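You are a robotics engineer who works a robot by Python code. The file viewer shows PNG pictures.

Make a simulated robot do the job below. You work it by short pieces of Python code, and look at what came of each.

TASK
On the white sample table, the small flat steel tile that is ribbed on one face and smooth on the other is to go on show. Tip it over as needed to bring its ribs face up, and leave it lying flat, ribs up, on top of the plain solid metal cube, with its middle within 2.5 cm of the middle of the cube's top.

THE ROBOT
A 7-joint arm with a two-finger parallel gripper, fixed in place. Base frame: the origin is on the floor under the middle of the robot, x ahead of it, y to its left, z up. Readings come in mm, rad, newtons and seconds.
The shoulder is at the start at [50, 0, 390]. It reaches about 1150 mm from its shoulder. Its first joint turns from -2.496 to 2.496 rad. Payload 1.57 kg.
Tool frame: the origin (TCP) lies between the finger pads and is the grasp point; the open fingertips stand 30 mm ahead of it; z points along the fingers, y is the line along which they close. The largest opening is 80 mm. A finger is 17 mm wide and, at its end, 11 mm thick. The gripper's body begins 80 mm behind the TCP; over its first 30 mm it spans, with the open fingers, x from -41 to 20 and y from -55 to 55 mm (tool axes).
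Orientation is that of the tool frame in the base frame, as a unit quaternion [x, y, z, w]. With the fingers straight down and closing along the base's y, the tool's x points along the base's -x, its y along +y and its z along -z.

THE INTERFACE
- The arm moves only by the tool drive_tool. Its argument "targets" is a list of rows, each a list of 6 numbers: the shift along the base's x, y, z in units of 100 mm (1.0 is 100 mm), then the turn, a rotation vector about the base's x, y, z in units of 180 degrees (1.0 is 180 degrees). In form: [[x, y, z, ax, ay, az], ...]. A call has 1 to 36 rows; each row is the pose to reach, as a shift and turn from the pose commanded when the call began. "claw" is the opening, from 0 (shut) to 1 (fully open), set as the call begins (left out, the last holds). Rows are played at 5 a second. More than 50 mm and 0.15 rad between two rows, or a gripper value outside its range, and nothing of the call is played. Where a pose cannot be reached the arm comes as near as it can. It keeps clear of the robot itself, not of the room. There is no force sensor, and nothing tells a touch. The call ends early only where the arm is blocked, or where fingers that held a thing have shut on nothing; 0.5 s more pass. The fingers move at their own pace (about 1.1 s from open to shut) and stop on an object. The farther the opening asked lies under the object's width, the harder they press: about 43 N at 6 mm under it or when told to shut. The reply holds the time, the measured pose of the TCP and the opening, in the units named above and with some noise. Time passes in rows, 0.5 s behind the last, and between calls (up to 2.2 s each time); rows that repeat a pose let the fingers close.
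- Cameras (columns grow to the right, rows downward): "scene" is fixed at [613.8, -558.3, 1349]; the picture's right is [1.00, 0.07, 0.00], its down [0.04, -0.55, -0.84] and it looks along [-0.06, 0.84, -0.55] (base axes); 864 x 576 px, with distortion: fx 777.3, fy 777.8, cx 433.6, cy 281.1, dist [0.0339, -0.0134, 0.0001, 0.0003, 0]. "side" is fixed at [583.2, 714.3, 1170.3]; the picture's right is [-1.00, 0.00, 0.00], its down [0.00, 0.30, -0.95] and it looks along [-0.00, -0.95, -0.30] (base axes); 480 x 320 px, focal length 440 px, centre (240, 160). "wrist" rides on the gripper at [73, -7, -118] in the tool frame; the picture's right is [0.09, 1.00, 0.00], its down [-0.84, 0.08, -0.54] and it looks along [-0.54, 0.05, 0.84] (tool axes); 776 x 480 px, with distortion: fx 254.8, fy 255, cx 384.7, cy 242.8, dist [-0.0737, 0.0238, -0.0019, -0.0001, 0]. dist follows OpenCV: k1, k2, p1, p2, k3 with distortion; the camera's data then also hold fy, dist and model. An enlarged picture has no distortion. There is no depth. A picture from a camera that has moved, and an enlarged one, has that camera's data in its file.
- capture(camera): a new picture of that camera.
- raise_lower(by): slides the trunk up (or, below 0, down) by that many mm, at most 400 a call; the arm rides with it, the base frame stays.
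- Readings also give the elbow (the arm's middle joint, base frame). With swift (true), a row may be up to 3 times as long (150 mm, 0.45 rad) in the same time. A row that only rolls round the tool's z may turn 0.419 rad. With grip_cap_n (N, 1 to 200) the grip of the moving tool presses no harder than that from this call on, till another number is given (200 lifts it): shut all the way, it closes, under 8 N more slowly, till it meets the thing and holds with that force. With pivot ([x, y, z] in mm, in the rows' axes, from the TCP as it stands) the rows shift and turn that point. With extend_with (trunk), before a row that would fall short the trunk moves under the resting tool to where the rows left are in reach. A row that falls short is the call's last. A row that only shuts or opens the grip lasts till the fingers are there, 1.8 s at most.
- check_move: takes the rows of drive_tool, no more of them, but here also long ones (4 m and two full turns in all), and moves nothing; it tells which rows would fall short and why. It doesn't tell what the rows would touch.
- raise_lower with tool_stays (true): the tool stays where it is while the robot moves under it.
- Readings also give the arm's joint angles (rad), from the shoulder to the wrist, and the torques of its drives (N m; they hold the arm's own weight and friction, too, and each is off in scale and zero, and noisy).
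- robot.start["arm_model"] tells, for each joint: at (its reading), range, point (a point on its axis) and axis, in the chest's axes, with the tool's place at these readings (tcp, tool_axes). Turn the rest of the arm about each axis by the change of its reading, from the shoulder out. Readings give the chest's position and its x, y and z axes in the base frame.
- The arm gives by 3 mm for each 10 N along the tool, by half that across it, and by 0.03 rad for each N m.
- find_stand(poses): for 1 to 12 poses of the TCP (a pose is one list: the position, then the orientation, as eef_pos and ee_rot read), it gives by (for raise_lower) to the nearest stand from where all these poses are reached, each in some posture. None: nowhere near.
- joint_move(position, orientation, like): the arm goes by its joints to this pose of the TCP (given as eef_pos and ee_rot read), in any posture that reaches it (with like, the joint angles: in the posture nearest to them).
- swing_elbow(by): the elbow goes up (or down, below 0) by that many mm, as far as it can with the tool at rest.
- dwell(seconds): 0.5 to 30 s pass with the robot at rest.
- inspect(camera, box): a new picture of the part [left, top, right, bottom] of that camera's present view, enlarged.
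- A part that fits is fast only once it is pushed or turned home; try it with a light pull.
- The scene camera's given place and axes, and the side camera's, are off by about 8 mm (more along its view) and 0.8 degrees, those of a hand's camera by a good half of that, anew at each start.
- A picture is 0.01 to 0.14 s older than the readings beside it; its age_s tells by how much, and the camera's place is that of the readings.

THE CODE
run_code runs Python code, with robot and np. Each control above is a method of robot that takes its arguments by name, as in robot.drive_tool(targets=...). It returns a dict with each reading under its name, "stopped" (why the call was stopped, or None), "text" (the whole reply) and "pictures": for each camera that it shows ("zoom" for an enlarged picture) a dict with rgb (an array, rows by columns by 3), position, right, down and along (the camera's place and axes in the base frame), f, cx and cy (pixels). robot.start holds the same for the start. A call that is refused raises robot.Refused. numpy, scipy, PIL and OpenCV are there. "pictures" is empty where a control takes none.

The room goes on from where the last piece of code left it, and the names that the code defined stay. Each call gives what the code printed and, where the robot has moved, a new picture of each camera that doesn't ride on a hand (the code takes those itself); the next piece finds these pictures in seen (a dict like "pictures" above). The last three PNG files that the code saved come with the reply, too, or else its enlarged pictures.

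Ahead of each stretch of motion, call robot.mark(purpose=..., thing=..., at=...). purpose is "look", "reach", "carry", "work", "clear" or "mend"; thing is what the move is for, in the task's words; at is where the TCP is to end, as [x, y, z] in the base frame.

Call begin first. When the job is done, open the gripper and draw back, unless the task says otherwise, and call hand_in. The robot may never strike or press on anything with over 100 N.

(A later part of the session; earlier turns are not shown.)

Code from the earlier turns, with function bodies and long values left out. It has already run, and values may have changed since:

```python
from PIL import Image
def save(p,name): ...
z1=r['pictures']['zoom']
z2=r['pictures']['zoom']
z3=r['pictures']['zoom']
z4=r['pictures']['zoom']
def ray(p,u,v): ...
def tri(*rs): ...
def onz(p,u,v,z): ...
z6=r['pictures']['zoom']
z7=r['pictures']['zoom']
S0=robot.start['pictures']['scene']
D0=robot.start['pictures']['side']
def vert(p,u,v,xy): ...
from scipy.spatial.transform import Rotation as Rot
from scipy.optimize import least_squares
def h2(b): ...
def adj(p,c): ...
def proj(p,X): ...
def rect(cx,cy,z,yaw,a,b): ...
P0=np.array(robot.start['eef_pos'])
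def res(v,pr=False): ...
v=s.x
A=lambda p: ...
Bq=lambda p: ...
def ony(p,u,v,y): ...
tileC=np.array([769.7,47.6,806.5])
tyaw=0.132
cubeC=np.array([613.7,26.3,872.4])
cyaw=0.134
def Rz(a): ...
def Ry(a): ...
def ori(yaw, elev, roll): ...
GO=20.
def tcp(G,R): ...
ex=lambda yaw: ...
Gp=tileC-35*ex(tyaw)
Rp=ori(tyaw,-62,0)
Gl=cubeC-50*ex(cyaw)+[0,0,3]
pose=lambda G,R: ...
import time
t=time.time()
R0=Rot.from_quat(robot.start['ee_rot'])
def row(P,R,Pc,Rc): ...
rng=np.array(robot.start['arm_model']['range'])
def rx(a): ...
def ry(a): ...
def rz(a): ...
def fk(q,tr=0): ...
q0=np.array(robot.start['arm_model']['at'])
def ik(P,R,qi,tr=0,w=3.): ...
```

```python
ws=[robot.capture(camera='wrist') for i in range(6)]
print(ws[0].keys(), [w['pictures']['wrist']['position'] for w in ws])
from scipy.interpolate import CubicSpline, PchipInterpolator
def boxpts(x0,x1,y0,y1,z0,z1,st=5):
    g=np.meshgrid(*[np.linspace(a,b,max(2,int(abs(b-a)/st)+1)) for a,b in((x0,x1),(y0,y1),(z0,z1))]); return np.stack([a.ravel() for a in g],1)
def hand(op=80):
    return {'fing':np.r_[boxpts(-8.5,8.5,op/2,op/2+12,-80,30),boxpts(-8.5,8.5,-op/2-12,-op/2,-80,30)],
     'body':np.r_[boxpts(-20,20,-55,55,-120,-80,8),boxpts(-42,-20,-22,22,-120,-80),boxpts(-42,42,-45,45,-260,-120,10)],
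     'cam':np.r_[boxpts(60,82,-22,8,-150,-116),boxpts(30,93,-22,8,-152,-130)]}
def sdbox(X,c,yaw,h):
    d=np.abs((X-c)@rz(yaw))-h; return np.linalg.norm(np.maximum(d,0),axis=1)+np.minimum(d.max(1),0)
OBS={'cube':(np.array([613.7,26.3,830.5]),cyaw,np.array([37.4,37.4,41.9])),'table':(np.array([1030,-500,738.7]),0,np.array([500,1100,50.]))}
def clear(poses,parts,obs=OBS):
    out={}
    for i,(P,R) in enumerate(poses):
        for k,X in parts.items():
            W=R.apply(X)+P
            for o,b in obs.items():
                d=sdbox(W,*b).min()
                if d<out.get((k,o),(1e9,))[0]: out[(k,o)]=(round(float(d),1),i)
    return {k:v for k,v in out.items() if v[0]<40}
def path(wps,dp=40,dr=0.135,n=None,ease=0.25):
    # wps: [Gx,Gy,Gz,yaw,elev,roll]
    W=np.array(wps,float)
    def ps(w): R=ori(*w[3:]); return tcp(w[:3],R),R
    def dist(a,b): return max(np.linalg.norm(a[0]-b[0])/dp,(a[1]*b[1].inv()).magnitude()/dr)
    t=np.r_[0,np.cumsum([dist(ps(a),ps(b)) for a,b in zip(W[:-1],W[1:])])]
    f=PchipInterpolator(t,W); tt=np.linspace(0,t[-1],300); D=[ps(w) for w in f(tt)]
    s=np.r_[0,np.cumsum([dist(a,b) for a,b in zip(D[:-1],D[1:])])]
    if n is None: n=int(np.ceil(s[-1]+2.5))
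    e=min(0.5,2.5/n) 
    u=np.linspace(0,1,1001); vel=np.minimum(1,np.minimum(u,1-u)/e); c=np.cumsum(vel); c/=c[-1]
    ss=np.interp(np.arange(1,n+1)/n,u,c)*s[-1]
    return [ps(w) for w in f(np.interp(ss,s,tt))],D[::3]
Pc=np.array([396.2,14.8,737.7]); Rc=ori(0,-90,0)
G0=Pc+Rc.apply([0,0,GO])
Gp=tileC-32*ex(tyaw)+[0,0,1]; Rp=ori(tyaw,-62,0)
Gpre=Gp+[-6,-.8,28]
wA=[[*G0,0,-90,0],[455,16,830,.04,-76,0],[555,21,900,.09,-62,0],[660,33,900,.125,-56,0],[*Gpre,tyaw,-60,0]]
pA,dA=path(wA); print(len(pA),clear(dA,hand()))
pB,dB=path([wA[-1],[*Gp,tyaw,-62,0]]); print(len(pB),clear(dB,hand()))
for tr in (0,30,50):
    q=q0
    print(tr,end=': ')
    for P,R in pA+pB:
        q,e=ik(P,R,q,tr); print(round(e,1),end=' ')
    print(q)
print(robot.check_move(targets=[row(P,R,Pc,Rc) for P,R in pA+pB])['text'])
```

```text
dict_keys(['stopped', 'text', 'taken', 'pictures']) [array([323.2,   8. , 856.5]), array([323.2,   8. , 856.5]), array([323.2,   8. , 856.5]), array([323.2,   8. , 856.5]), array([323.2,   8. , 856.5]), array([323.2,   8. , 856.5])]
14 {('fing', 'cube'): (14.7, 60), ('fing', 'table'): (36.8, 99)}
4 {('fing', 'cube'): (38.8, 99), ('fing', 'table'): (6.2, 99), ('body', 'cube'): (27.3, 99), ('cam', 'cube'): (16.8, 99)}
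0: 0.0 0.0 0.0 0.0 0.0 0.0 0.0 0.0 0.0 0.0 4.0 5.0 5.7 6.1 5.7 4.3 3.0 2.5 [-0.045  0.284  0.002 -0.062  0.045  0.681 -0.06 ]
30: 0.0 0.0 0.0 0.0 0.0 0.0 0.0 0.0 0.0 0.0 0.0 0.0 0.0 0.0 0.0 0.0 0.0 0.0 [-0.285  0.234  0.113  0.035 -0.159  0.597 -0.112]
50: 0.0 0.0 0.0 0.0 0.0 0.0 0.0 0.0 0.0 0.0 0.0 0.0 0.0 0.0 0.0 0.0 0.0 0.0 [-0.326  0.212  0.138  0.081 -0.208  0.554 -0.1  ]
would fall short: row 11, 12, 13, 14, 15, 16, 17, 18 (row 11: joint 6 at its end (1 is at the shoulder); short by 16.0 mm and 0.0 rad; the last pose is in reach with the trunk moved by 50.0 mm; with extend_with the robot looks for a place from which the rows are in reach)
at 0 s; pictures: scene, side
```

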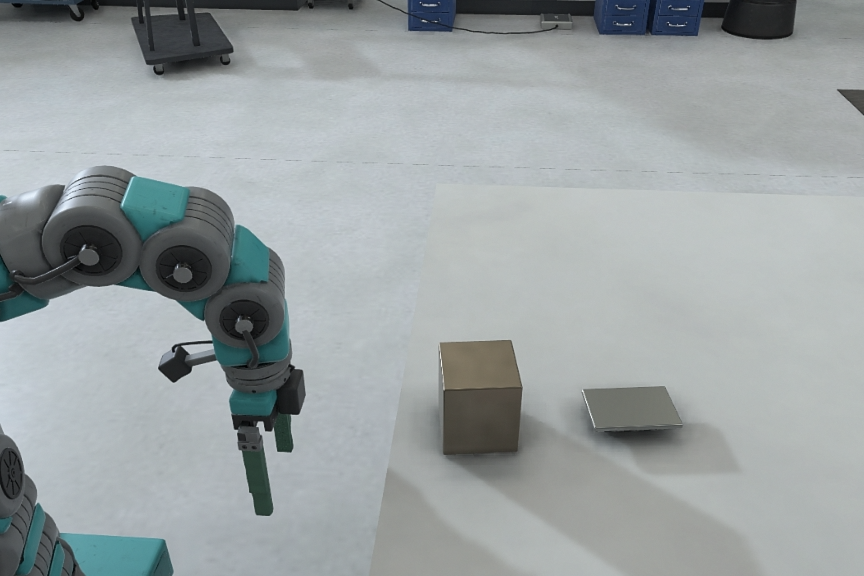

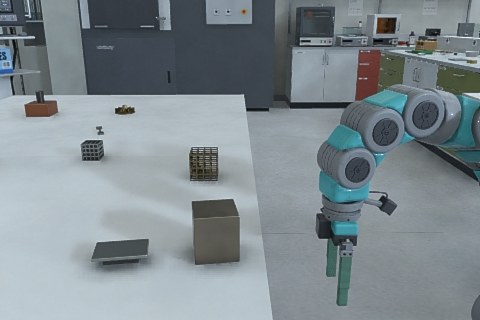

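```python
for tr in (35,0):
    for G,yaw in (([615,150,806.5],.2),([615,150,806.5],.13),([615,-100,806.5],-.1),([615,-100,806.5],0),([615,-100,806.5],.13),([650,150,806.5],.2)):
        for a in (0,5,10):
            R=ori(yaw,-a,0); q,e=ik(tcp(G,R),R,np.array([0,0,0,.5,0,-.2,0]),tr); print(tr,G,yaw,a,q,round(e,1),clear([(tcp(G,R),R)],hand()))
```

```text
35 [615, 150, 806.5] 0.2 0 [-0.328 -0.053 -0.045  0.625  0.164 -0.255 -0.03 ] 0.0 {('fing', 'cube'): (29.2, 0), ('fing', 'table'): (9.3, 0), ('body', 'table'): (2.1, 0)}
35 [615, 150, 806.5] 0.2 5 [-0.318 -0.059 -0.06   0.604  0.156 -0.192 -0.004] 0.0 {('fing', 'cube'): (29.2, 0), ('fing', 'table'): (8.5, 0), ('body', 'table'): (7.4, 0)}
35 [615, 150, 806.5] 0.2 10 [-0.303 -0.061 -0.071  0.582  0.133 -0.13   0.028] 0.0 {('fing', 'cube'): (29.2, 0), ('fing', 'table'): (7.7, 0), ('body', 'table'): (16.0, 0)}
35 [615, 150, 806.5] 0.13 0 [-0.404 -0.049 -0.098  0.622  0.356 -0.25  -0.066] 0.0 {('fing', 'cube'): (33.0, 0), ('fing', 'table'): (9.3, 0), ('body', 'table'): (7.0, 0)}
35 [615, 150, 806.5] 0.13 5 [-0.381 -0.055 -0.131  0.601  0.343 -0.183 -0.017] 0.0 {('fing', 'cube'): (33.0, 0), ('fing', 'table'): (8.5, 0), ('body', 'table'): (10.7, 0)}
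35 [615, 150, 806.5] 0.13 10 [-0.348 -0.058 -0.154  0.578  0.293 -0.119  0.054] 0.0 {('fing', 'cube'): (33.0, 0), ('fing', 'table'): (7.7, 0), ('body', 'table'): (17.9, 0)}
35 [615, -100, 806.5] -0.1 0 [ 0.268 -0.062  0.056  0.633 -0.211 -0.256  0.041] 0.0 {('fing', 'cube'): (28.5, 0), ('fing', 'table'): (9.3, 0), ('body', 'table'): (9.0, 0)}
35 [615, -100, 806.5] -0.1 5 [ 0.256 -0.068  0.076  0.612 -0.203 -0.192  0.012] 0.0 {('fing', 'cube'): (28.5, 0), ('fing', 'table'): (8.5, 0), ('body', 'table'): (12.3, 0)}
35 [615, -100, 806.5] -0.1 10 [ 0.237 -0.071  0.089  0.589 -0.174 -0.129 -0.028] 0.0 {('fing', 'cube'): (28.5, 0), ('fing', 'table'): (7.7, 0), ('body', 'table'): (19.0, 0)}
35 [615, -100, 806.5] 0 0 [ 0.379 -0.054  0.131  0.626 -0.491 -0.247  0.103] 0.0 {('fing', 'cube'): (32.3, 0), ('fing', 'table'): (9.3, 0), ('body', 'table'): (15.0, 0)}
35 [615, -100, 806.5] 0 5 [ 0.348 -0.06   0.179  0.606 -0.475 -0.175  0.033] 0.0 {('fing', 'cube'): (32.2, 0), ('fing', 'table'): (8.5, 0), ('body', 'table'): (17.6, 0)}
35 [615, -100, 806.5] 0 10 [ 0.303 -0.064  0.214  0.582 -0.395 -0.107 -0.077] 0.0 {('fing', 'cube'): (32.2, 0), ('fing', 'table'): (7.7, 0), ('body', 'table'): (23.0, 0)}
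35 [615, -100, 806.5] 0.13 0 [ 0.487 -0.036  0.185  0.611 -0.864 -0.244  0.287] 0.0 {('fing', 'cube'): (35.9, 0), ('fing', 'table'): (9.3, 0), ('body', 'table'): (7.0, 0)}
35 [615, -100, 806.5] 0.13 5 [ 0.413 -0.043  0.341  0.588 -0.835 -0.127  0.054] 0.0 {('fing', 'cube'): (35.9, 0), ('fing', 'table'): (8.5, 0), ('body', 'table'): (10.7, 0)}
35 [615, -100, 806.5] 0.13 10 [ 0.328 -0.053  0.405  0.563 -0.553 -0.047 -0.287] 0.0 {('fing', 'cube'): (35.9, 0), ('fing', 'table'): (7.7, 0), ('body', 'table'): (17.9, 0)}
35 [650, 150, 806.5] 0.2 0 [-0.285 -0.023 -0.037  0.598  0.117 -0.25  -0.011] 0.0 {('fing', 'cube'): (22.2, 0), ('fing', 'table'): (9.3, 0), ('body', 'cube'): (19.9, 0), ('body', 'table'): (-2.2, 0), ('cam', 'table'): (8.9, 0)}
35 [650, 150, 806.5] 0.2 5 [-0.276 -0.028 -0.047  0.578  0.111 -0.188  0.006] 0.0 {('fing', 'cube'): (22.2, 0), ('fing', 'table'): (8.5, 0), ('body', 'cube'): (19.5, 0), ('body', 'table'): (6.6, 0), ('cam', 'table'): (13.5, 0)}
35 [650, 150, 806.5] 0.2 10 [-0.265 -0.031 -0.054  0.556  0.095 -0.127  0.027] 0.0 {('fing', 'cube'): (22.2, 0), ('fing', 'table'): (7.7, 0), ('body', 'cube'): (19.2, 0), ('body', 'table'): (13.4, 0), ('cam', 'table'): (17.1, 0)}
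0 [615, 150, 806.5] 0.2 0 [-0.317 -0.064 -0.06   0.6    0.159 -0.211 -0.011] 0.0 {('fing', 'cube'): (29.2, 0), ('fing', 'table'): (9.3, 0), ('body', 'table'): (2.1, 0)}
0 [615, 150, 806.5] 0.2 5 [-0.302 -0.067 -0.072  0.578  0.14  -0.149  0.02 ] 0.0 {('fing', 'cube'): (29.2, 0), ('fing', 'table'): (8.5, 0), ('body', 'table'): (7.4, 0)}
0 [615, 150, 806.5] 0.2 10 [-0.286 -0.067 -0.075  0.554  0.11  -0.088  0.049] 0.0 {('fing', 'cube'): (29.2, 0), ('fing', 'table'): (7.7, 0), ('body', 'table'): (16.0, 0)}
0 [615, 150, 806.5] 0.13 0 [-0.38  -0.06  -0.127  0.597  0.35  -0.203 -0.035] 0.0 {('fing', 'cube'): (33.0, 0), ('fing', 'table'): (9.3, 0), ('body', 'table'): (7.0, 0)}
0 [615, 150, 806.5] 0.13 5 [-0.348 -0.064 -0.154  0.575  0.311 -0.138  0.032] 0.0 {('fing', 'cube'): (33.0, 0), ('fing', 'table'): (8.5, 0), ('body', 'table'): (10.7, 0)}
0 [615, 150, 806.5] 0.13 10 [-0.313 -0.065 -0.164  0.55   0.242 -0.076  0.1  ] 0.0 {('fing', 'cube'): (33.0, 0), ('fing', 'table'): (7.7, 0), ('body', 'table'): (17.9, 0)}
0 [615, -100, 806.5] -0.1 0 [ 0.255 -0.073  0.074  0.608 -0.206 -0.21   0.022] 0.0 {('fing', 'cube'): (28.5, 0), ('fing', 'table'): (9.3, 0), ('body', 'table'): (9.0, 0)}
0 [615, -100, 806.5] -0.1 5 [ 0.237 -0.077  0.089  0.586 -0.184 -0.147 -0.016] 0.0 {('fing', 'cube'): (28.5, 0), ('fing', 'table'): (8.5, 0), ('body', 'table'): (12.3, 0)}
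0 [615, -100, 806.5] -0.1 10 [ 0.215 -0.077  0.095  0.562 -0.145 -0.086 -0.055] 0.0 {('fing', 'cube'): (28.5, 0), ('fing', 'table'): (7.7, 0), ('body', 'table'): (19.0, 0)}
0 [615, -100, 806.5] 0 0 [ 0.347 -0.065  0.172  0.601 -0.484 -0.196  0.063] 0.0 {('fing', 'cube'): (32.3, 0), ('fing', 'table'): (9.3, 0), ('body', 'table'): (15.0, 0)}
0 [615, -100, 806.5] 0 5 [ 0.302 -0.07   0.213  0.579 -0.424 -0.127 -0.042] 0.0 {('fing', 'cube'): (32.2, 0), ('fing', 'table'): (8.5, 0), ('body', 'table'): (17.6, 0)}
0 [615, -100, 806.5] 0 10 [ 0.254 -0.072  0.225  0.554 -0.32  -0.064 -0.144] 0.0 {('fing', 'cube'): (32.2, 0), ('fing', 'table'): (7.7, 0), ('body', 'table'): (23.0, 0)}
0 [615, -100, 806.5] 0.13 0 [ 0.429 -0.048  0.271  0.585 -0.897 -0.175  0.238] 0.0 {('fing', 'cube'): (35.9, 0), ('fing', 'table'): (9.3, 0), ('body', 'table'): (7.0, 0)}
0 [615, -100, 806.5] 0.13 5 [ 0.317 -0.059  0.417  0.558 -0.617 -0.063 -0.232] 0.0 {('fing', 'cube'): (35.9, 0), ('fing', 'table'): (8.5, 0), ('body', 'table'): (10.7, 0)}
0 [615, -100, 806.5] 0.13 10 [ 0.256 -0.065  0.395  0.533 -0.422 -0.011 -0.368] 0.0 {('fing', 'cube'): (35.9, 0), ('fing', 'table'): (7.7, 0), ('body', 'table'): (17.9, 0)}
0 [650, 150, 806.5] 0.2 0 [-0.276 -0.033 -0.047  0.574  0.113 -0.208  0.002] 0.0 {('fing', 'cube'): (22.2, 0), ('fing', 'table'): (9.3, 0), ('body', 'cube'): (19.9, 0), ('body', 'table'): (-2.2, 0), ('cam', 'table'): (8.9, 0)}
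0 [650, 150, 806.5] 0.2 5 [-0.265 -0.037 -0.055  0.553  0.1   -0.146  0.022] 0.0 {('fing', 'cube'): (22.2, 0), ('fing', 'table'): (8.5, 0), ('body', 'cube'): (19.5, 0), ('body', 'table'): (6.6, 0), ('cam', 'table'): (13.5, 0)}
0 [650, 150, 806.5] 0.2 10 [-0.253 -0.037 -0.057  0.529  0.08  -0.086  0.041] 0.0 {('fing', 'cube'): (22.2, 0), ('fing', 'table'): (7.7, 0), ('body', 'cube'): (19.2, 0), ('body', 'table'): (13.4, 0), ('cam', 'table'): (17.1, 0)}
at 0 s; pictures: none, as the robot has not moved
```

```python
def show(r):
    print(r['stopped'],'|',r['text'].replace('\n',' ; '))
def go(poses,hold=0,check=True,**kw):
    global Pc,Rc,last
    rows=[row(P,R,Pc,Rc) for P,R in poses]
    if check:
        t=robot.check_move(targets=rows)['text']
        if not t.startswith('every row'): print('NOT MOVED',t); return None
    r=robot.drive_tool(targets=rows,**kw); last=r
    Pc,Rc=poses[-1]
    show(r); print('err',np.array(r['eef_pos'])-Pc,(Rot.from_quat(r['ee_rot'])*Rc.inv()).as_rotvec())
    return r
robot.mark(purpose='reach',thing='ribbed steel tile',at=[float(x) for x in tcp(Gp,Rp)])
r=robot.raise_lower(by=35); show(r)
Pc=Pc+[0,0,35]; G0=Pc+Rc.apply([0,0,GO])
wA=[[*G0,0,-90,0],[460,16,845,.04,-76,0],[555,21,905,.09,-62,0],[660,33,904,.125,-56,0],[*Gpre,tyaw,-60,0]]
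pA,dA=path(wA); print(len(pA),clear(dA,hand()))
if abs(r['eef_pos'][2]-Pc[2])<4:
    r=go(pA)
    w1=robot.capture(camera='wrist')['pictures']['wrist']; save(w1,'a.png')
    s1=robot.inspect(camera='scene',box=[500,315,710,455])['pictures']['zoom']; save(s1,'b.png')
    d1=robot.inspect(camera='side',box=[75,190,210,280])['pictures']['zoom']; Image.fromarray(d1['rgb']).resize((960,640),Image.LANCZOS).save('c.png')
```

```text
None | clock: 1.0 ; eef_pos: [395.8, 14.7, 772.1] ; ee_rot: [0.0, 1.0, -0.001, 0.0] ; gripper_width: 80.1 ; joint angles: [-0.297, -0.024, 0.136, 0.337, -0.283, 0.62, 0.234] ; joint torques: [0.23, -9.68, -3.71, -5.75, 0.13, 0.03, -0.11] ; elbow: [163.5, -41.6, 1031.5] ; trunk travel left (down, up): [-145.0, 65.0] ; chest position: [-0.3, 0.2, 508.7] ; chest axes: [[1.0, 0.0, -0.0005], [0.0, 1.0, -0.0008], [0.0005, 0.0008, 1.0]]
14 {('fing', 'cube'): (18.8, 74), ('fing', 'table'): (36.7, 99)}
None | clock: 5.0 ; eef_pos: [723.4, 41.4, 853.1] ; ee_rot: [-0.064, 0.964, 0.017, 0.258] ; gripper_width: 80.1 ; joint angles: [-0.36, 0.232, 0.143, 0.01, -0.216, 0.613, -0.133] ; joint torques: [1.24, -21.68, -5.17, -4.49, 0.37, -0.82, -0.11] ; elbow: [380.3, 27.6, 961.2] ; joints allow a turn about the tool's z of: [3.142, -2.967] ; trunk travel left (down, up): [-145.0, 65.0] ; chest position: [0.2, 0.4, 509.7] ; chest axes: [[1.0, 0.0, -0.0022], [0.0, 1.0, -0.0013], [0.0022, 0.0013, 1.0]]
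err [1.335 0.128 0.279] [-0.     0.001  0.001]
at 5 s; pictures: scene, side, a.png, b.png, c.png
```

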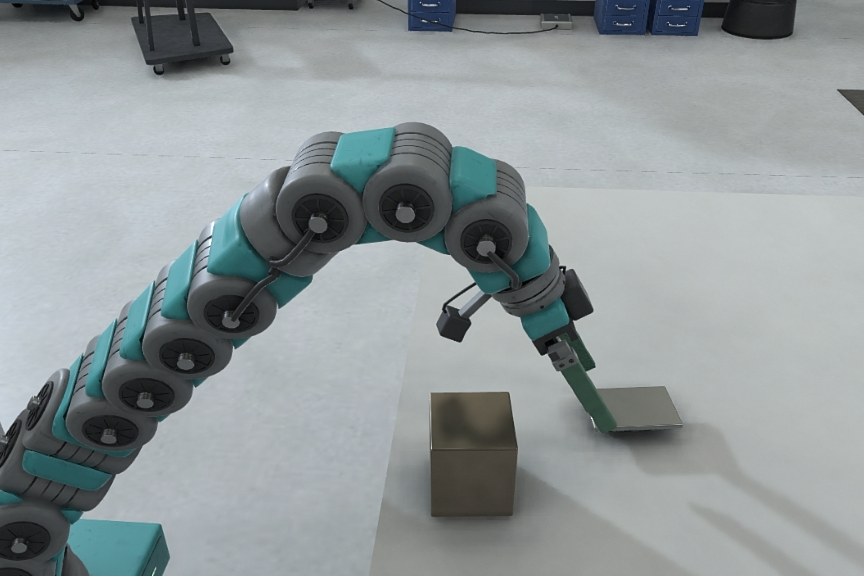

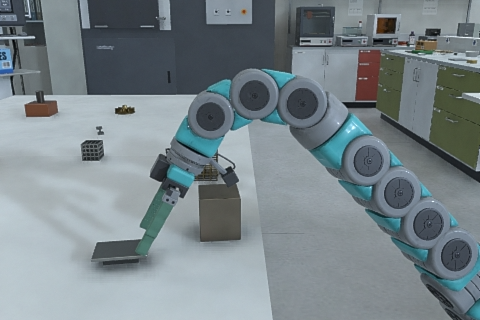

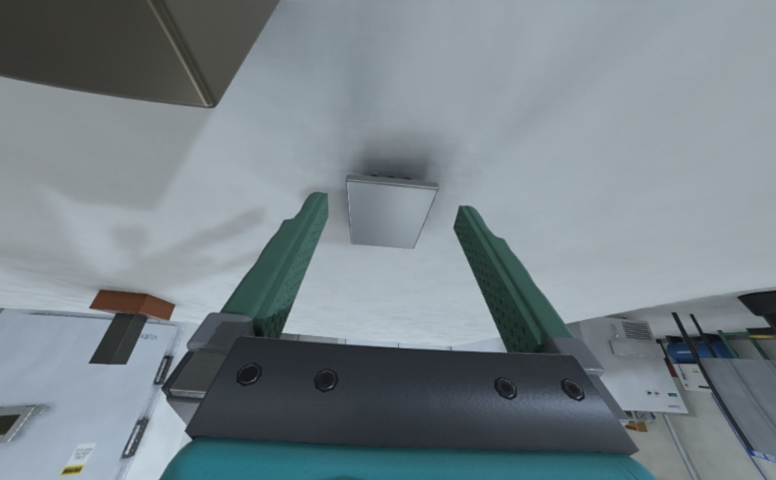

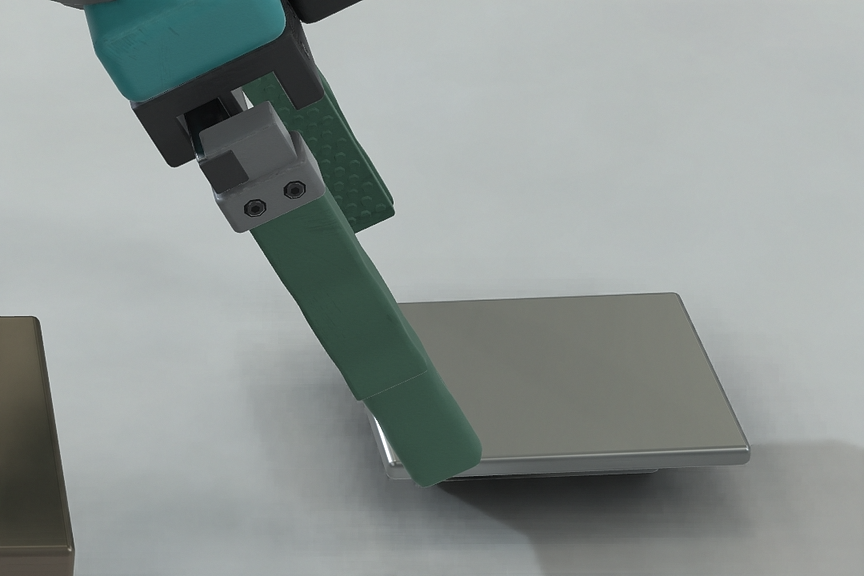

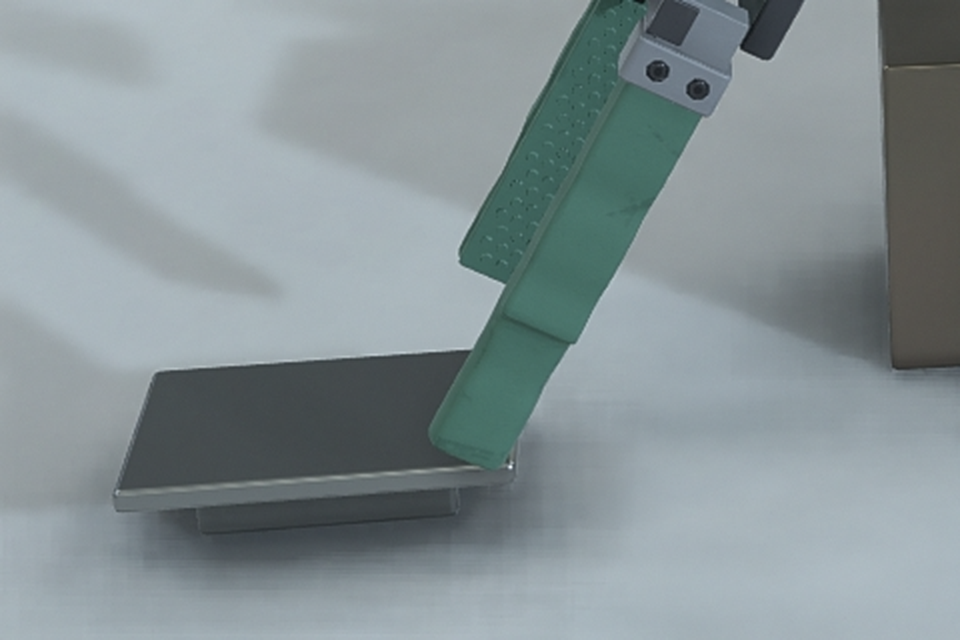

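```python
s2=robot.inspect(camera='scene',box=[370,385,580,525])['pictures']['zoom']; save(s2,'a.png')
d2=robot.inspect(camera='side',box=[160,170,280,250])['pictures']['zoom']; Image.fromarray(d2['rgb']).resize((960,640),Image.LANCZOS).save('b.png')
w2=robot.inspect(camera='wrist',box=[295,150,490,270])['pictures']['zoom']; save(w2,'c.png')
Pm=np.array(last['eef_pos']); Rm=Rot.from_quat(last['ee_rot'])
print('scene far finger tip', proj(A(s1),Pm+Rm.apply([[-8.5,40,30],[8.5,40,30],[0,-50,30]])))
print('side far finger tip', 2*proj(Bq(d1),Pm+Rm.apply([[-8.5,-40,30],[8.5,-40,30],[0,50,30]])))
q=q0; m=1e9
for P,R in dA:
    q,e=ik(P,R,q,35); m=min(m,sdbox(fk(q,35)[2][:-1],*OBS['cube']).min())
print('least distance of arm centre line from old cube',m)
print(fk(np.array(last['joint angles']),35)[0])
```

```text
scene far finger tip [[414.707 207.466]
 [354.018 235.484]
 [472.507 468.91 ]]
side far finger tip [[441.737 249.951]
 [504.896 277.375]
 [445.798 443.31 ]]
least distance of arm centre line from old cube 117.13733404393813
[721.069  40.451 856.285]
at 5 s; pictures: a.png, b.png, c.png
```

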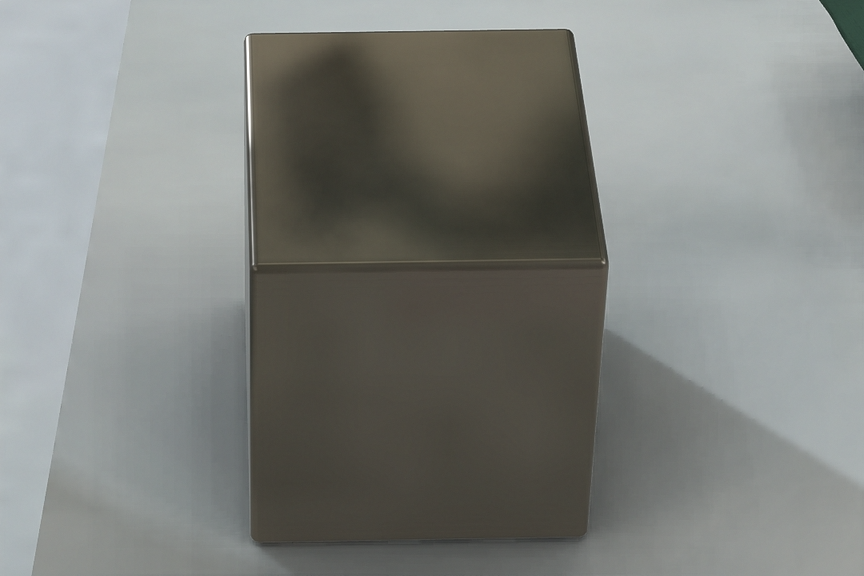

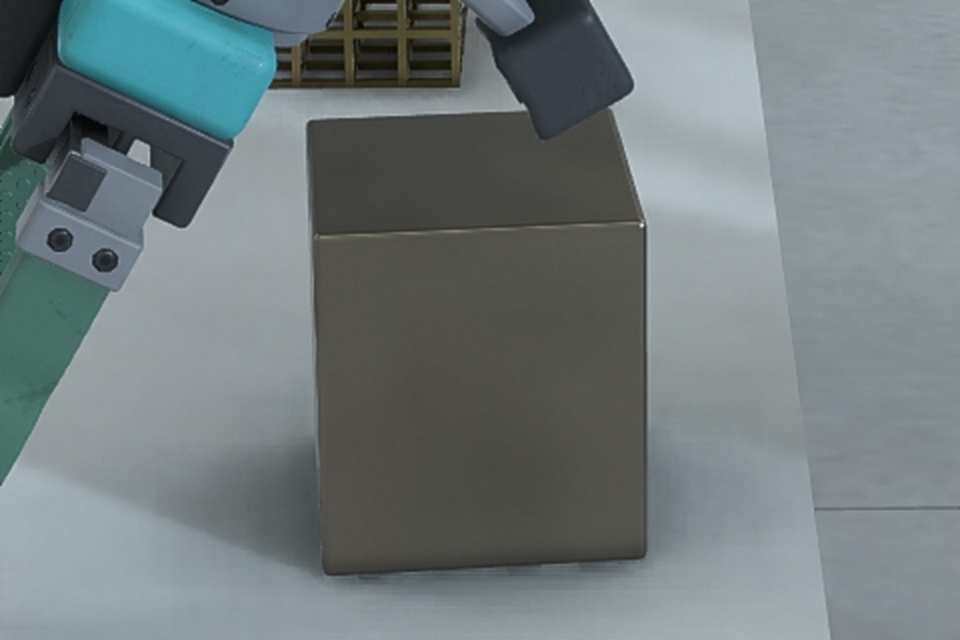

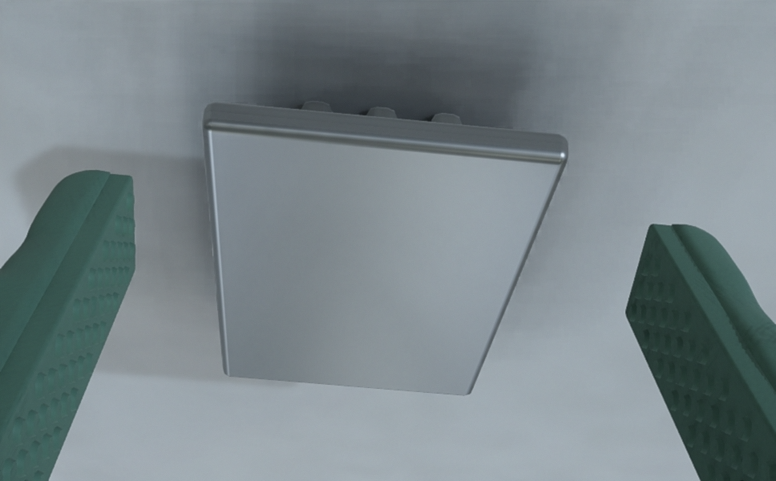

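```python
Pa=np.array([396.2,15,737.6]); Ra=ori(0,-90,0); Pb=(Pm+Pc)/2; Rb=Rm
def res2(v,pr=False):
    cs,cd=v[:6],v[6:12]; T=rect(*v[12:18]); C=rect(*v[18:22],v[22],v[22]); zt=v[23]
    B=rect(v[18],v[19],zt+0.5,v[21],v[22]+.3,v[22]+.3)
    C2=rect(v[24],v[25],v[20],v[26],v[22],v[22]); B2=rect(v[24],v[25],zt+.5,v[26],v[22]+.3,v[22]+.3)
    sx,sy,sz=v[27:30]; cw=v[30:36]
    out=[]
    def add(p,c,X,uv,sig):
        q=adj(p,c); e=(proj(q,X)-uv)*np.linalg.norm(X-q['position'])/p['f']; out.extend(e/sig)
        if pr and np.abs(e).max()>.5: print(uv,e)
    for X,(a,b) in zip(T,[((133,171),(385,189)),((603,153),(86,208)),((704,369),(118,119)),((204,391),(394,100))]):
        add(z1,cs,X,a,.4); add(z2,cd,X,b,.4)
    for X,a in zip(T,[(564,159),(469,394),(226,376),(207,129)]): add(w2,cw,X,a,.5)
    add(w2,cw,Pm+Rm.apply([0,-40,30]),(134,224),.8); add(w2,cw,Pm+Rm.apply([0,40,30]),(638,270),.8)
    for X,(a,b) in zip(C,[((175,57),(633,192)),((493,45),(271,214)),((541,253),(254,75)),((196,267),(586,55))]):
        add(z3,cs,X,a,.4); add(z4,cd,X,h2(b),.4)
    for X,(a,b) in zip(C2,[((248,35),(642,223)),((571,30),(317,236)),((605,262),(308,121)),((253,267),(610,109))]):
        add(s2,cs,X,a,.4); add(d2,cd,X,h2(b),.4)
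    add(z3,cs,B[3],(193,552),.6); add(z3,cs,B[2],(520,540),.6); add(z4,cd,B[1],h2((283,584)),.6); add(z4,cd,B[0],h2((636,556)),.6)
    add(s2,cs,B2[3],(254,543),.6); add(s2,cs,B2[2],(586,536),.6); add(d2,cd,B2[1],h2((325,574)),.6); add(d2,cd,B2[0],h2((645,558)),.6)
    add(z6,cs,Pa+[0,40,-30],(510,275.5),1.); add(z7,cd,Pa+[0,-40,-30],h2((443.5,427.5)),1.)
    add(z6,cs,Pa+[0,-50,-30],(423,537),1.5); add(z7,cd,Pa+[0,50,-30],h2((514,615)),1.5)
    add(s1,cs,Pb+Rb.apply([-7.8,40,30]),(393,217),1.); add(d1,cd,Pb+Rb.apply([-7.8,-40,30]),h2((461,263)),1.)
    add(s1,cs,Pb+Rb.apply([0,-50,30]),(452,477),1.5); add(d1,cd,Pb+Rb.apply([0,50,30]),h2((465,460)),1.5)
    for P,R,ps,pd,us,ud in((Pa,Ra,z6,z7,[(346,256),(385,258)],[(566,283),(528,283.5)]),(Pb,Rb,s1,d1,[(255,208),(294.5,189.5)],[(698,89),(657,71)])):
        for sg,a,b in zip((1,-1),us,ud):
            add(ps,cs,P+R.apply([sg*sx,-sy,sz]),a,.7); add(pd,cd,P+R.apply([sg*sx,sy,sz]),h2(b),.7)
    for c in(cs,cd): out.extend(c[:3]/8); out.extend(c[3:]/np.radians(.6))
    out.extend(cw[:3]/4); out.extend(cw[3:]/np.radians(.4))
    return np.array(out)
s=least_squares(res2,np.r_[v[:24],611,-45,.1,4.5,54,-60,np.zeros(6)],x_scale='jac'); v2=s.x; res2(v2,True)
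sd=np.sqrt(np.diag(np.linalg.inv(s.jac.T@s.jac)))
print(s.cost);print(v2[:12]);print(v2[12:]);print(sd[12:])
cs,cd=v2[:6],v2[6:12]; zt=v2[23]
print('edge',onz(A(S0),437,184,zt),onz(A(S0),370,575,zt),onz(Bq(D0),244,95,zt),onz(Bq(D0),272,319,zt))
print('  rib',onz(A(z1),260,416,zt),onz(A(z1),575,403,zt),onz(Bq(z2),150,240,zt),onz(Bq(z2),343,225,zt))
print('tile now',onz(A(s1),678,294,v2[14]),onz(A(s1),748,448,v2[14]),rect(*v2[12:18]))
print('lattice',onz(Bq(D0),190,180,zt),onz(Bq(D0),218,180,zt))
```

```text
(385, 189) [-0.389 -0.606]
(134, 224) [0.395 1.105]
(638, 270) [-1.209  0.342]
(510, 275.5) [-0.536  1.13 ]
(221.5, 213.5) [0.543 0.584]
(452, 477) [-0.029 -0.805]
(232.25, 229.75) [ 0.053 -0.746]
16.277545004148422
[  4.812 -14.197   8.456   0.004   0.001   0.009  -2.945  -1.216   5.936
   0.002  -0.003  -0.009]
[773.467  46.791 812.065   0.133  44.092  28.897 615.781  25.288 875.117
   0.135  36.661 790.871 611.495 -53.8     0.098   4.804  54.96  -72.888
   4.484  -3.505  -0.456  -0.     -0.002  -0.001]
[0.434 0.481 0.472 0.004 0.156 0.199 0.361 0.474 0.429 0.004 0.106 0.51
 0.371 0.627 0.003 0.241 1.474 1.071 1.018 1.025 1.259 0.005 0.005 0.005]
edge [531.293 597.322 790.871] [ 531.503 -158.787  790.871] [  528.867 -1721.628   790.871] [531.531 207.701 790.871]
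  rib [747.464  29.11  790.871] [804.164  36.859 790.871] [801.361  63.659 790.871] [742.853  55.67  790.871]
tile now [813.361  81.185 812.065] [820.699  24.344 812.065] [array([725.932,  69.584, 812.065]), array([813.337,  81.281, 812.065]), array([821.003,  23.998, 812.065]), array([733.598,  12.301, 812.065])]
lattice [ 696.266 -347.825  790.871] [ 624.512 -346.376  790.871]
at 5 s; pictures: none, as the robot has not moved
```

```python
tileC=np.array([773.5,46.8,809.4]); tyaw=.133
cubeC=np.array([611.5,-53.8,875.4]); cyaw=.098
OBS['cube']=(np.array([611.5,-53.8,833.15]),cyaw,np.array([37.6,37.6,42.25])); OBS['table']=(np.array([1031.5,-500,740.9]),0,np.array([500,1100,50.]))
Gp=tileC-33*ex(tyaw)+[0,0,1]
myaw=.09; Gm=np.array([606,72,Gp[2]]); tileM=Gm+33*ex(myaw)-[0,0,1]
a2=2
G2=tileM-37*ex(myaw)
Gl=cubeC-(37.6+13.5)*ex(cyaw)+[0,0,3]
print(Gp,G2,Gl)
def ps(w): R=ori(*w[3:]); return tcp(w[:3],R),R
for sg in (1,-1):
    W=[[*Gp,tyaw,-58,0],[*(Gp+[-10,0,12]),tyaw,-58,0],[*(Gm+[10,0,12]),myaw,-58,0],[*Gm,myaw,-58,0],[*Gm,myaw,-40,0],[*Gm,myaw,-20,0],[*G2,myaw,-a2,0],
       [*(G2+[0,0,50]),myaw,-a2,0],[595,50,900,myaw,-a2,sg*45],[585,20,920,myaw,-1,sg*90],[575,-20,920,myaw,0,sg*135],[*(Gl+[0,0,22]),cyaw,a2,sg*179.9],[*Gl,cyaw,a2,sg*179.9]]
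    print(sg,robot.check_move(targets=[row(*ps(np.array(w)),Pc,Rc) for w in W])['text'])
    print(clear([ps(np.array(w)) for w in W],hand(72)))
    q=np.array(last['joint angles'])
    for P,R in path(W)[0]:
        q,e=ik(P,R,q,35)
    print(q,e)
```

```text
[740.791  42.424 810.4  ] [602.016  71.64  809.4  ] [560.645 -58.8   878.4  ]
1 every row is in reach
{('fing', 'cube'): (3.2, 12), ('fing', 'table'): (6.5, 0), ('body', 'cube'): (30.7, 1), ('body', 'table'): (24.9, 6), ('cam', 'cube'): (19.8, 0)}
[ 0.363 -0.115  0.628  0.623  0.308 -0.134  1.721] 0.0012594128806897099
-1 would fall short: row 12 (row 12: the arm would meet the robot's body; short by 38.0 mm and 0.698 rad; another posture of the arm reaches the last pose; with extend_with the robot looks for a place from which the rows are in reach)
{('fing', 'cube'): (3.2, 12), ('fing', 'table'): (6.5, 0), ('body', 'cube'): (30.7, 1), ('body', 'table'): (24.9, 6), ('cam', 'cube'): (19.8, 0)}
[ 0.35  -0.133 -0.609  0.644 -0.474 -0.456 -1.639] 0.0007721981137735701
at 5 s; pictures: scene, side
```

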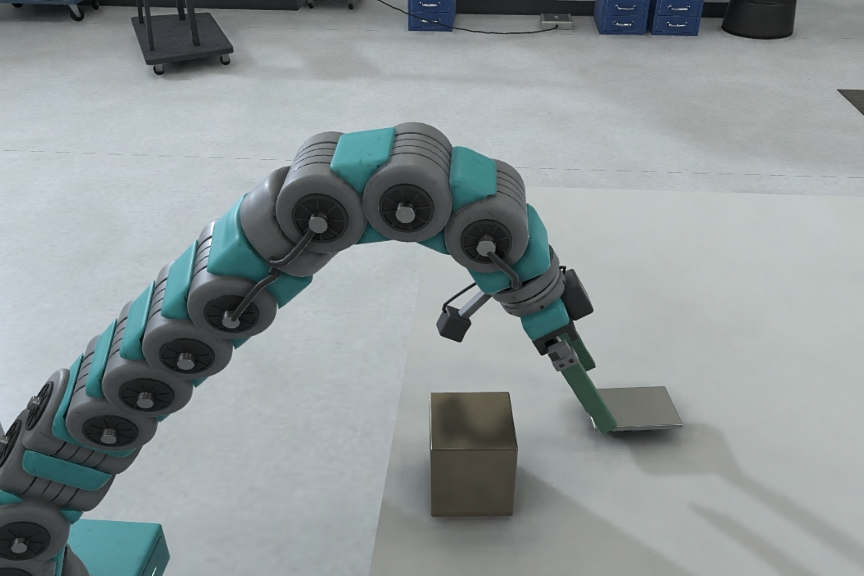

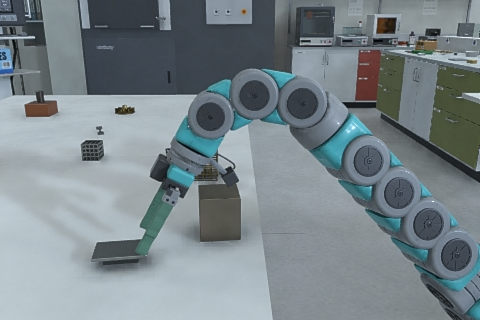

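```python
wp=[*Gp,tyaw,-58,0]
robot.mark(purpose='reach',thing='ribbed steel tile',at=[float(x) for x in ps(np.array(wp))[0]])
pB,dB=path([wA[-1],wp],n=3); print(clear(dB,hand()))
r=go(pB)
if r and not r['stopped']:
    r=go([pB[-1]],check=False,claw=0)
w3=robot.inspect(camera='wrist',box=[295,150,490,270])['pictures']['zoom']; save(w3,'a.png')
s3=robot.inspect(camera='scene',box=[520,335,730,475])['pictures']['zoom']; save(s3,'b.png')
d3=robot.inspect(camera='side',box=[75,200,210,290])['pictures']['zoom']; Image.fromarray(d3['rgb']).resize((960,640),Image.LANCZOS).save('c.png')
```

```text
{('fing', 'table'): (6.7, 99), ('body', 'cube'): (31.7, 99), ('cam', 'cube'): (19.9, 99)}
None | clock: 6.0 ; eef_pos: [730.8, 41.2, 826.7] ; ee_rot: [-0.062, 0.96, 0.019, 0.274] ; gripper_width: 80.1 ; joint angles: [-0.36, 0.194, 0.155, 0.094, -0.244, 0.527, -0.094] ; joint torques: [0.19, -19.01, -5.11, -7.4, 0.33, -0.64, -0.12] ; elbow: [365.5, 17.1, 971.5] ; joints allow a turn about the tool's z of: [3.316, -2.793] ; trunk travel left (down, up): [-145.0, 65.0] ; chest position: [0.1, 0.4, 509.7] ; chest axes: [[1.0, 0.0, -0.002], [0.0, 1.0, -0.0011], [0.002, 0.0011, 1.0]]
err [ 0.513  0.182 -0.661] [ 0.002  0.003 -0.003]
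None | clock: 7.5 ; eef_pos: [731.2, 40.3, 826.3] ; ee_rot: [-0.063, 0.959, 0.019, 0.275] ; gripper_width: 59.6 ; joint angles: [-0.358, 0.192, 0.155, 0.099, -0.246, 0.524, -0.094] ; joint torques: [1.13, -19.59, -5.12, -6.73, -0.01, -0.89, -0.09] ; elbow: [366.1, 13.6, 971.5] ; joints allow a turn about the tool's z of: [3.316, -2.793] ; trunk travel left (down, up): [-145.0, 65.0] ; chest position: [0.1, 0.4, 509.7] ; chest axes: [[1.0, 0.0, -0.002], [0.0, 1.0, -0.0012], [0.002, 0.0012, 1.0]]
err [ 0.913 -0.718 -1.061] [ 0.002  0.    -0.001]
at 8 s; pictures: scene, side, a.png, b.png, c.png
```

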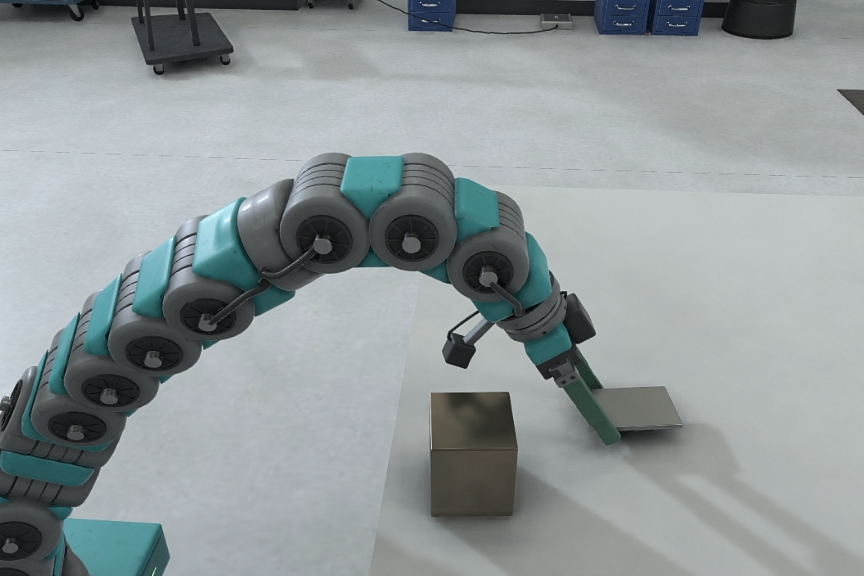

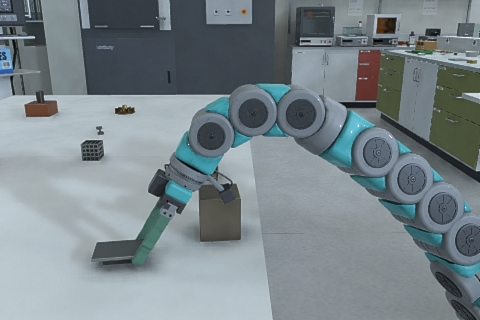

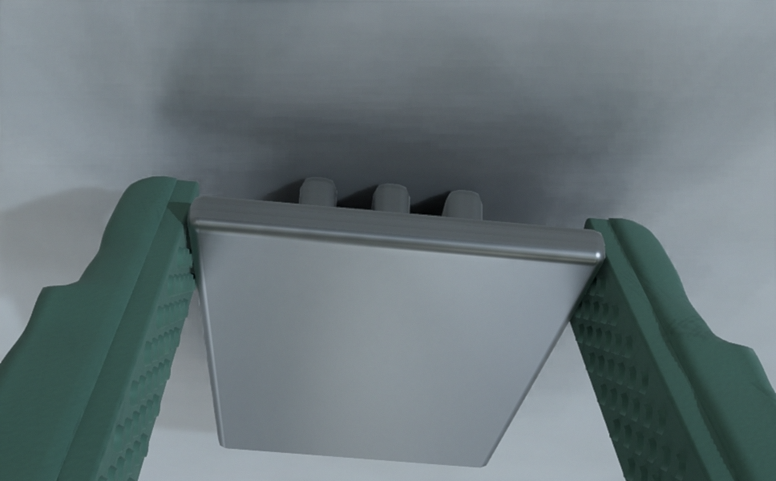

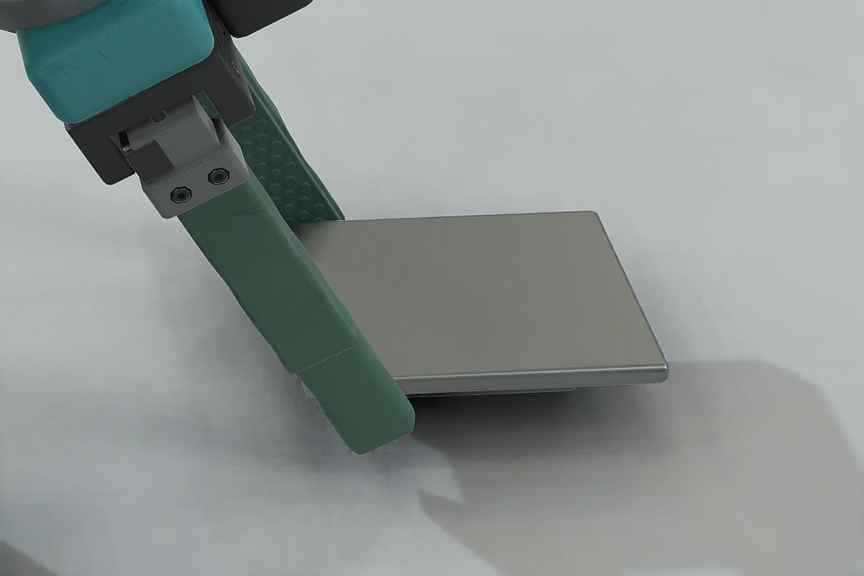

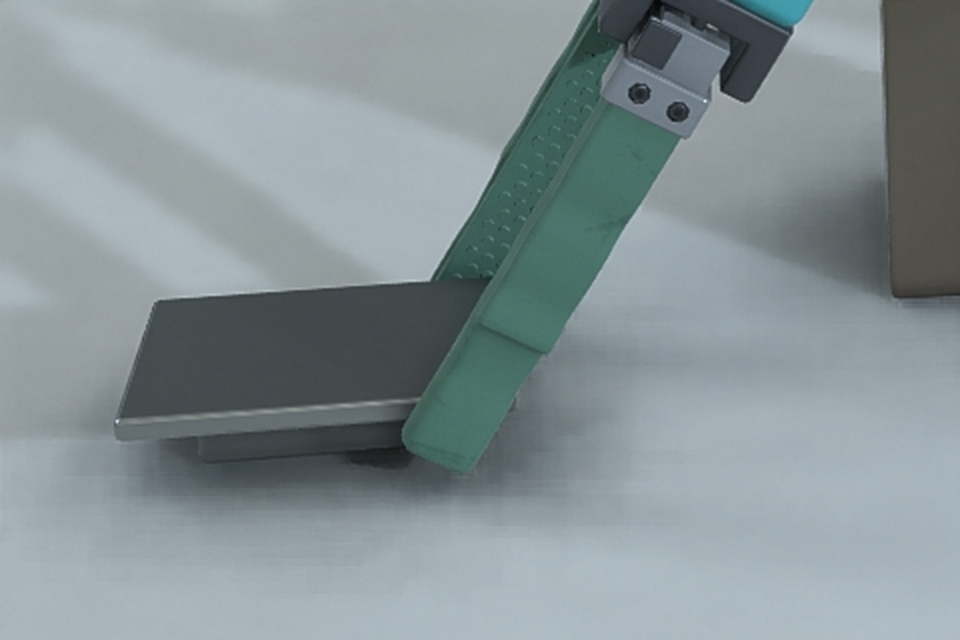

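```python
Gm=np.array([610,72,Gp[2]]); wm=[*Gm,myaw,-58,0]
robot.mark(purpose='carry',thing='ribbed steel tile (to the table edge, to regrip it level)',at=[float(x) for x in ps(np.array(wm))[0]])
pC,dC=path([wp,[*(Gp+[-14,3,14]),tyaw,-58,0],[*((Gp+Gm)/2+[0,3,20]),(tyaw+myaw)/2,-58,0],[*(Gm+[12,0,13]),myaw,-58,0],wm],n=9)
print(clear(dC,hand(60))); print(np.array([P for P,R in pC]))
r=go(pC)
w4=robot.inspect(camera='wrist',box=[295,150,490,270])['pictures']['zoom']; save(w4,'a.png')
s4=robot.inspect(camera='scene',box=[380,315,590,455])['pictures']['zoom']; save(s4,'b.png')
d4=robot.inspect(camera='side',box=[150,205,285,295])['pictures']['zoom']; Image.fromarray(d4['rgb']).resize((960,640),Image.LANCZOS).save('c.png')
```

```text
{('fing', 'cube'): (24.3, 41), ('fing', 'table'): (6.5, 0), ('body', 'cube'): (26.7, 25), ('cam', 'cube'): (19.8, 0)}
[[727.597  41.534 831.046]
 [718.17   43.579 840.61 ]
 [697.819  49.237 845.04 ]
 [676.167  55.903 847.077]
 [654.233  61.912 847.085]
 [632.385  67.856 844.944]
 [611.584  71.047 840.405]
 [601.985  71.047 831.087]
 [599.445  71.047 827.361]]
None | clock: 9.7 ; eef_pos: [598.9, 70.9, 828.3] ; ee_rot: [-0.046, 0.961, 0.013, 0.273] ; gripper_width: 59.6 ; joint angles: [-0.356, 0.042, 0.113, 0.286, -0.321, 0.438, 0.162] ; joint torques: [0.5, -24.43, -5.61, -20.05, -0.23, -4.63, -0.1] ; elbow: [232.6, -1.2, 1023.5] ; joints allow a turn about the tool's z of: [3.142, -3.316] ; trunk travel left (down, up): [-145.0, 65.0] ; chest position: [-0.3, 0.2, 510.5] ; chest axes: [[1.0, 0.0, -0.0015], [0.0, 1.0, -0.0012], [0.0015, 0.0012, 1.0]]
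err [-0.545 -0.147  0.939] [-0.001  0.005  0.006]
at 10 s; pictures: scene, side, a.png, b.png, c.png
```

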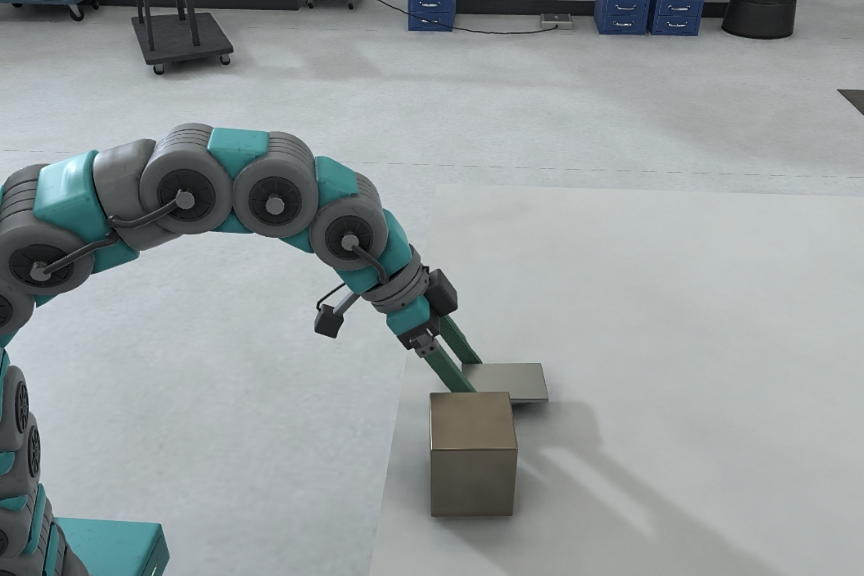

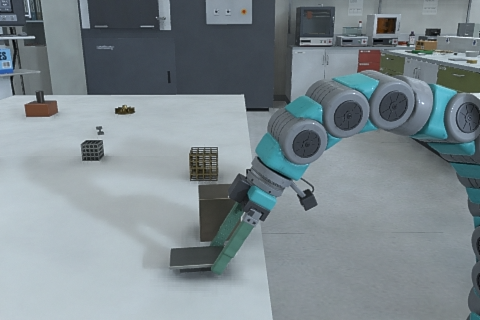

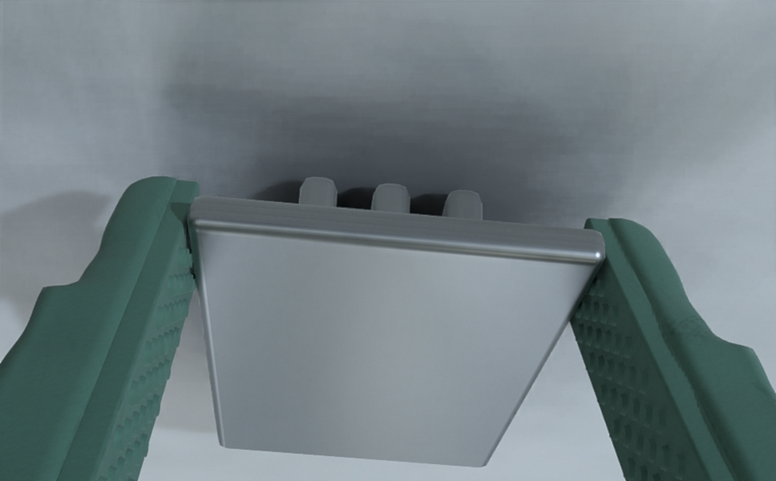

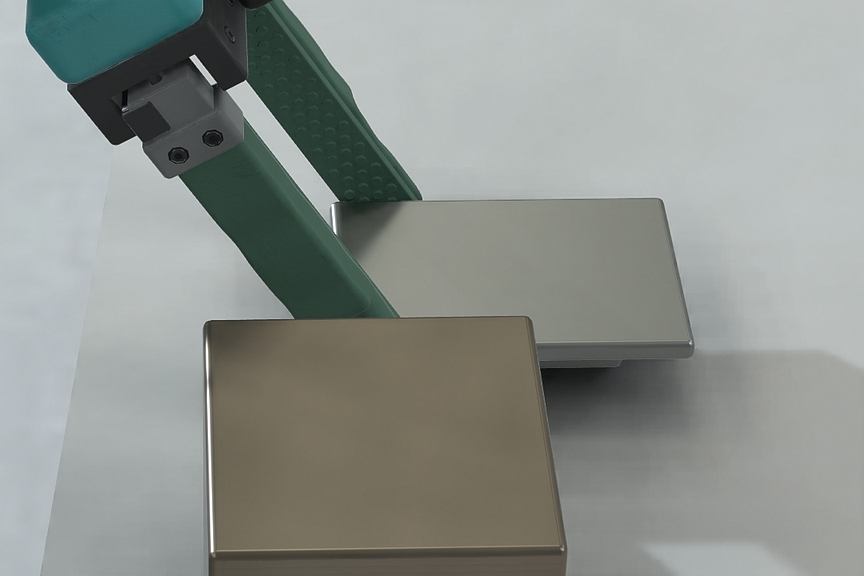

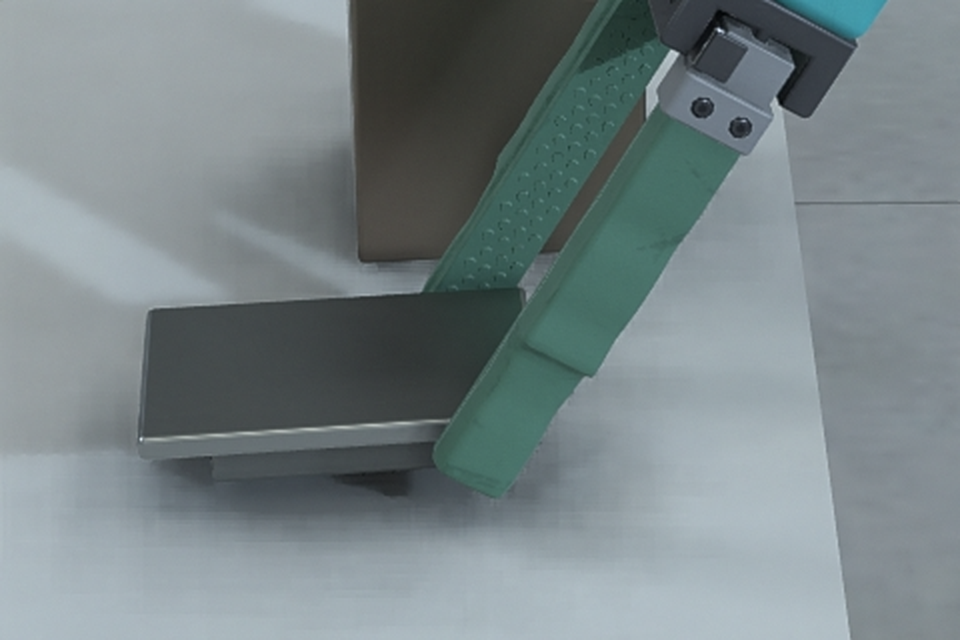

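```python
for a,b in [((660,199),(141,439)),((691,345),(149,310))]:
    print(tri(ray(A(s4),*a),ray(Bq(d4),*h2(b))))
for a,b in [((595,212),(118,422)),((666,365),(157,301))]:
    print(tri(ray(A(s3),*a),ray(Bq(d3),*h2(b))))
print(onz(A(s4),334,203,813),onz(Bq(d4),*h2((522,289)),813))
print(rect(*(Gm+33*ex(myaw))[:2],812,myaw,44.1,28.9))
```

```text
(array([682.95 , 108.405, 813.406]), [np.float64(0.17653053804079322), np.float64(0.1765305380407938)])
(array([688.944,  50.425, 813.161]), [np.float64(0.41080236018482236), np.float64(0.410802360184845)])
(array([813.008,  81.287, 811.989]), [np.float64(0.001037291196865922), np.float64(0.0010372911969723266)])
(array([820.784,  24.529, 812.362]), [np.float64(0.23074992936958946), np.float64(0.23074992936993752)])
[595.458 100.342 813.   ] [601.343  41.31  813.   ]
[array([596.347,  99.785, 812.   ]), array([684.19 , 107.713, 812.   ]), array([689.385,  50.147, 812.   ]), array([601.542,  42.219, 812.   ])]
at 10 s; pictures: none, as the robot has not moved
```

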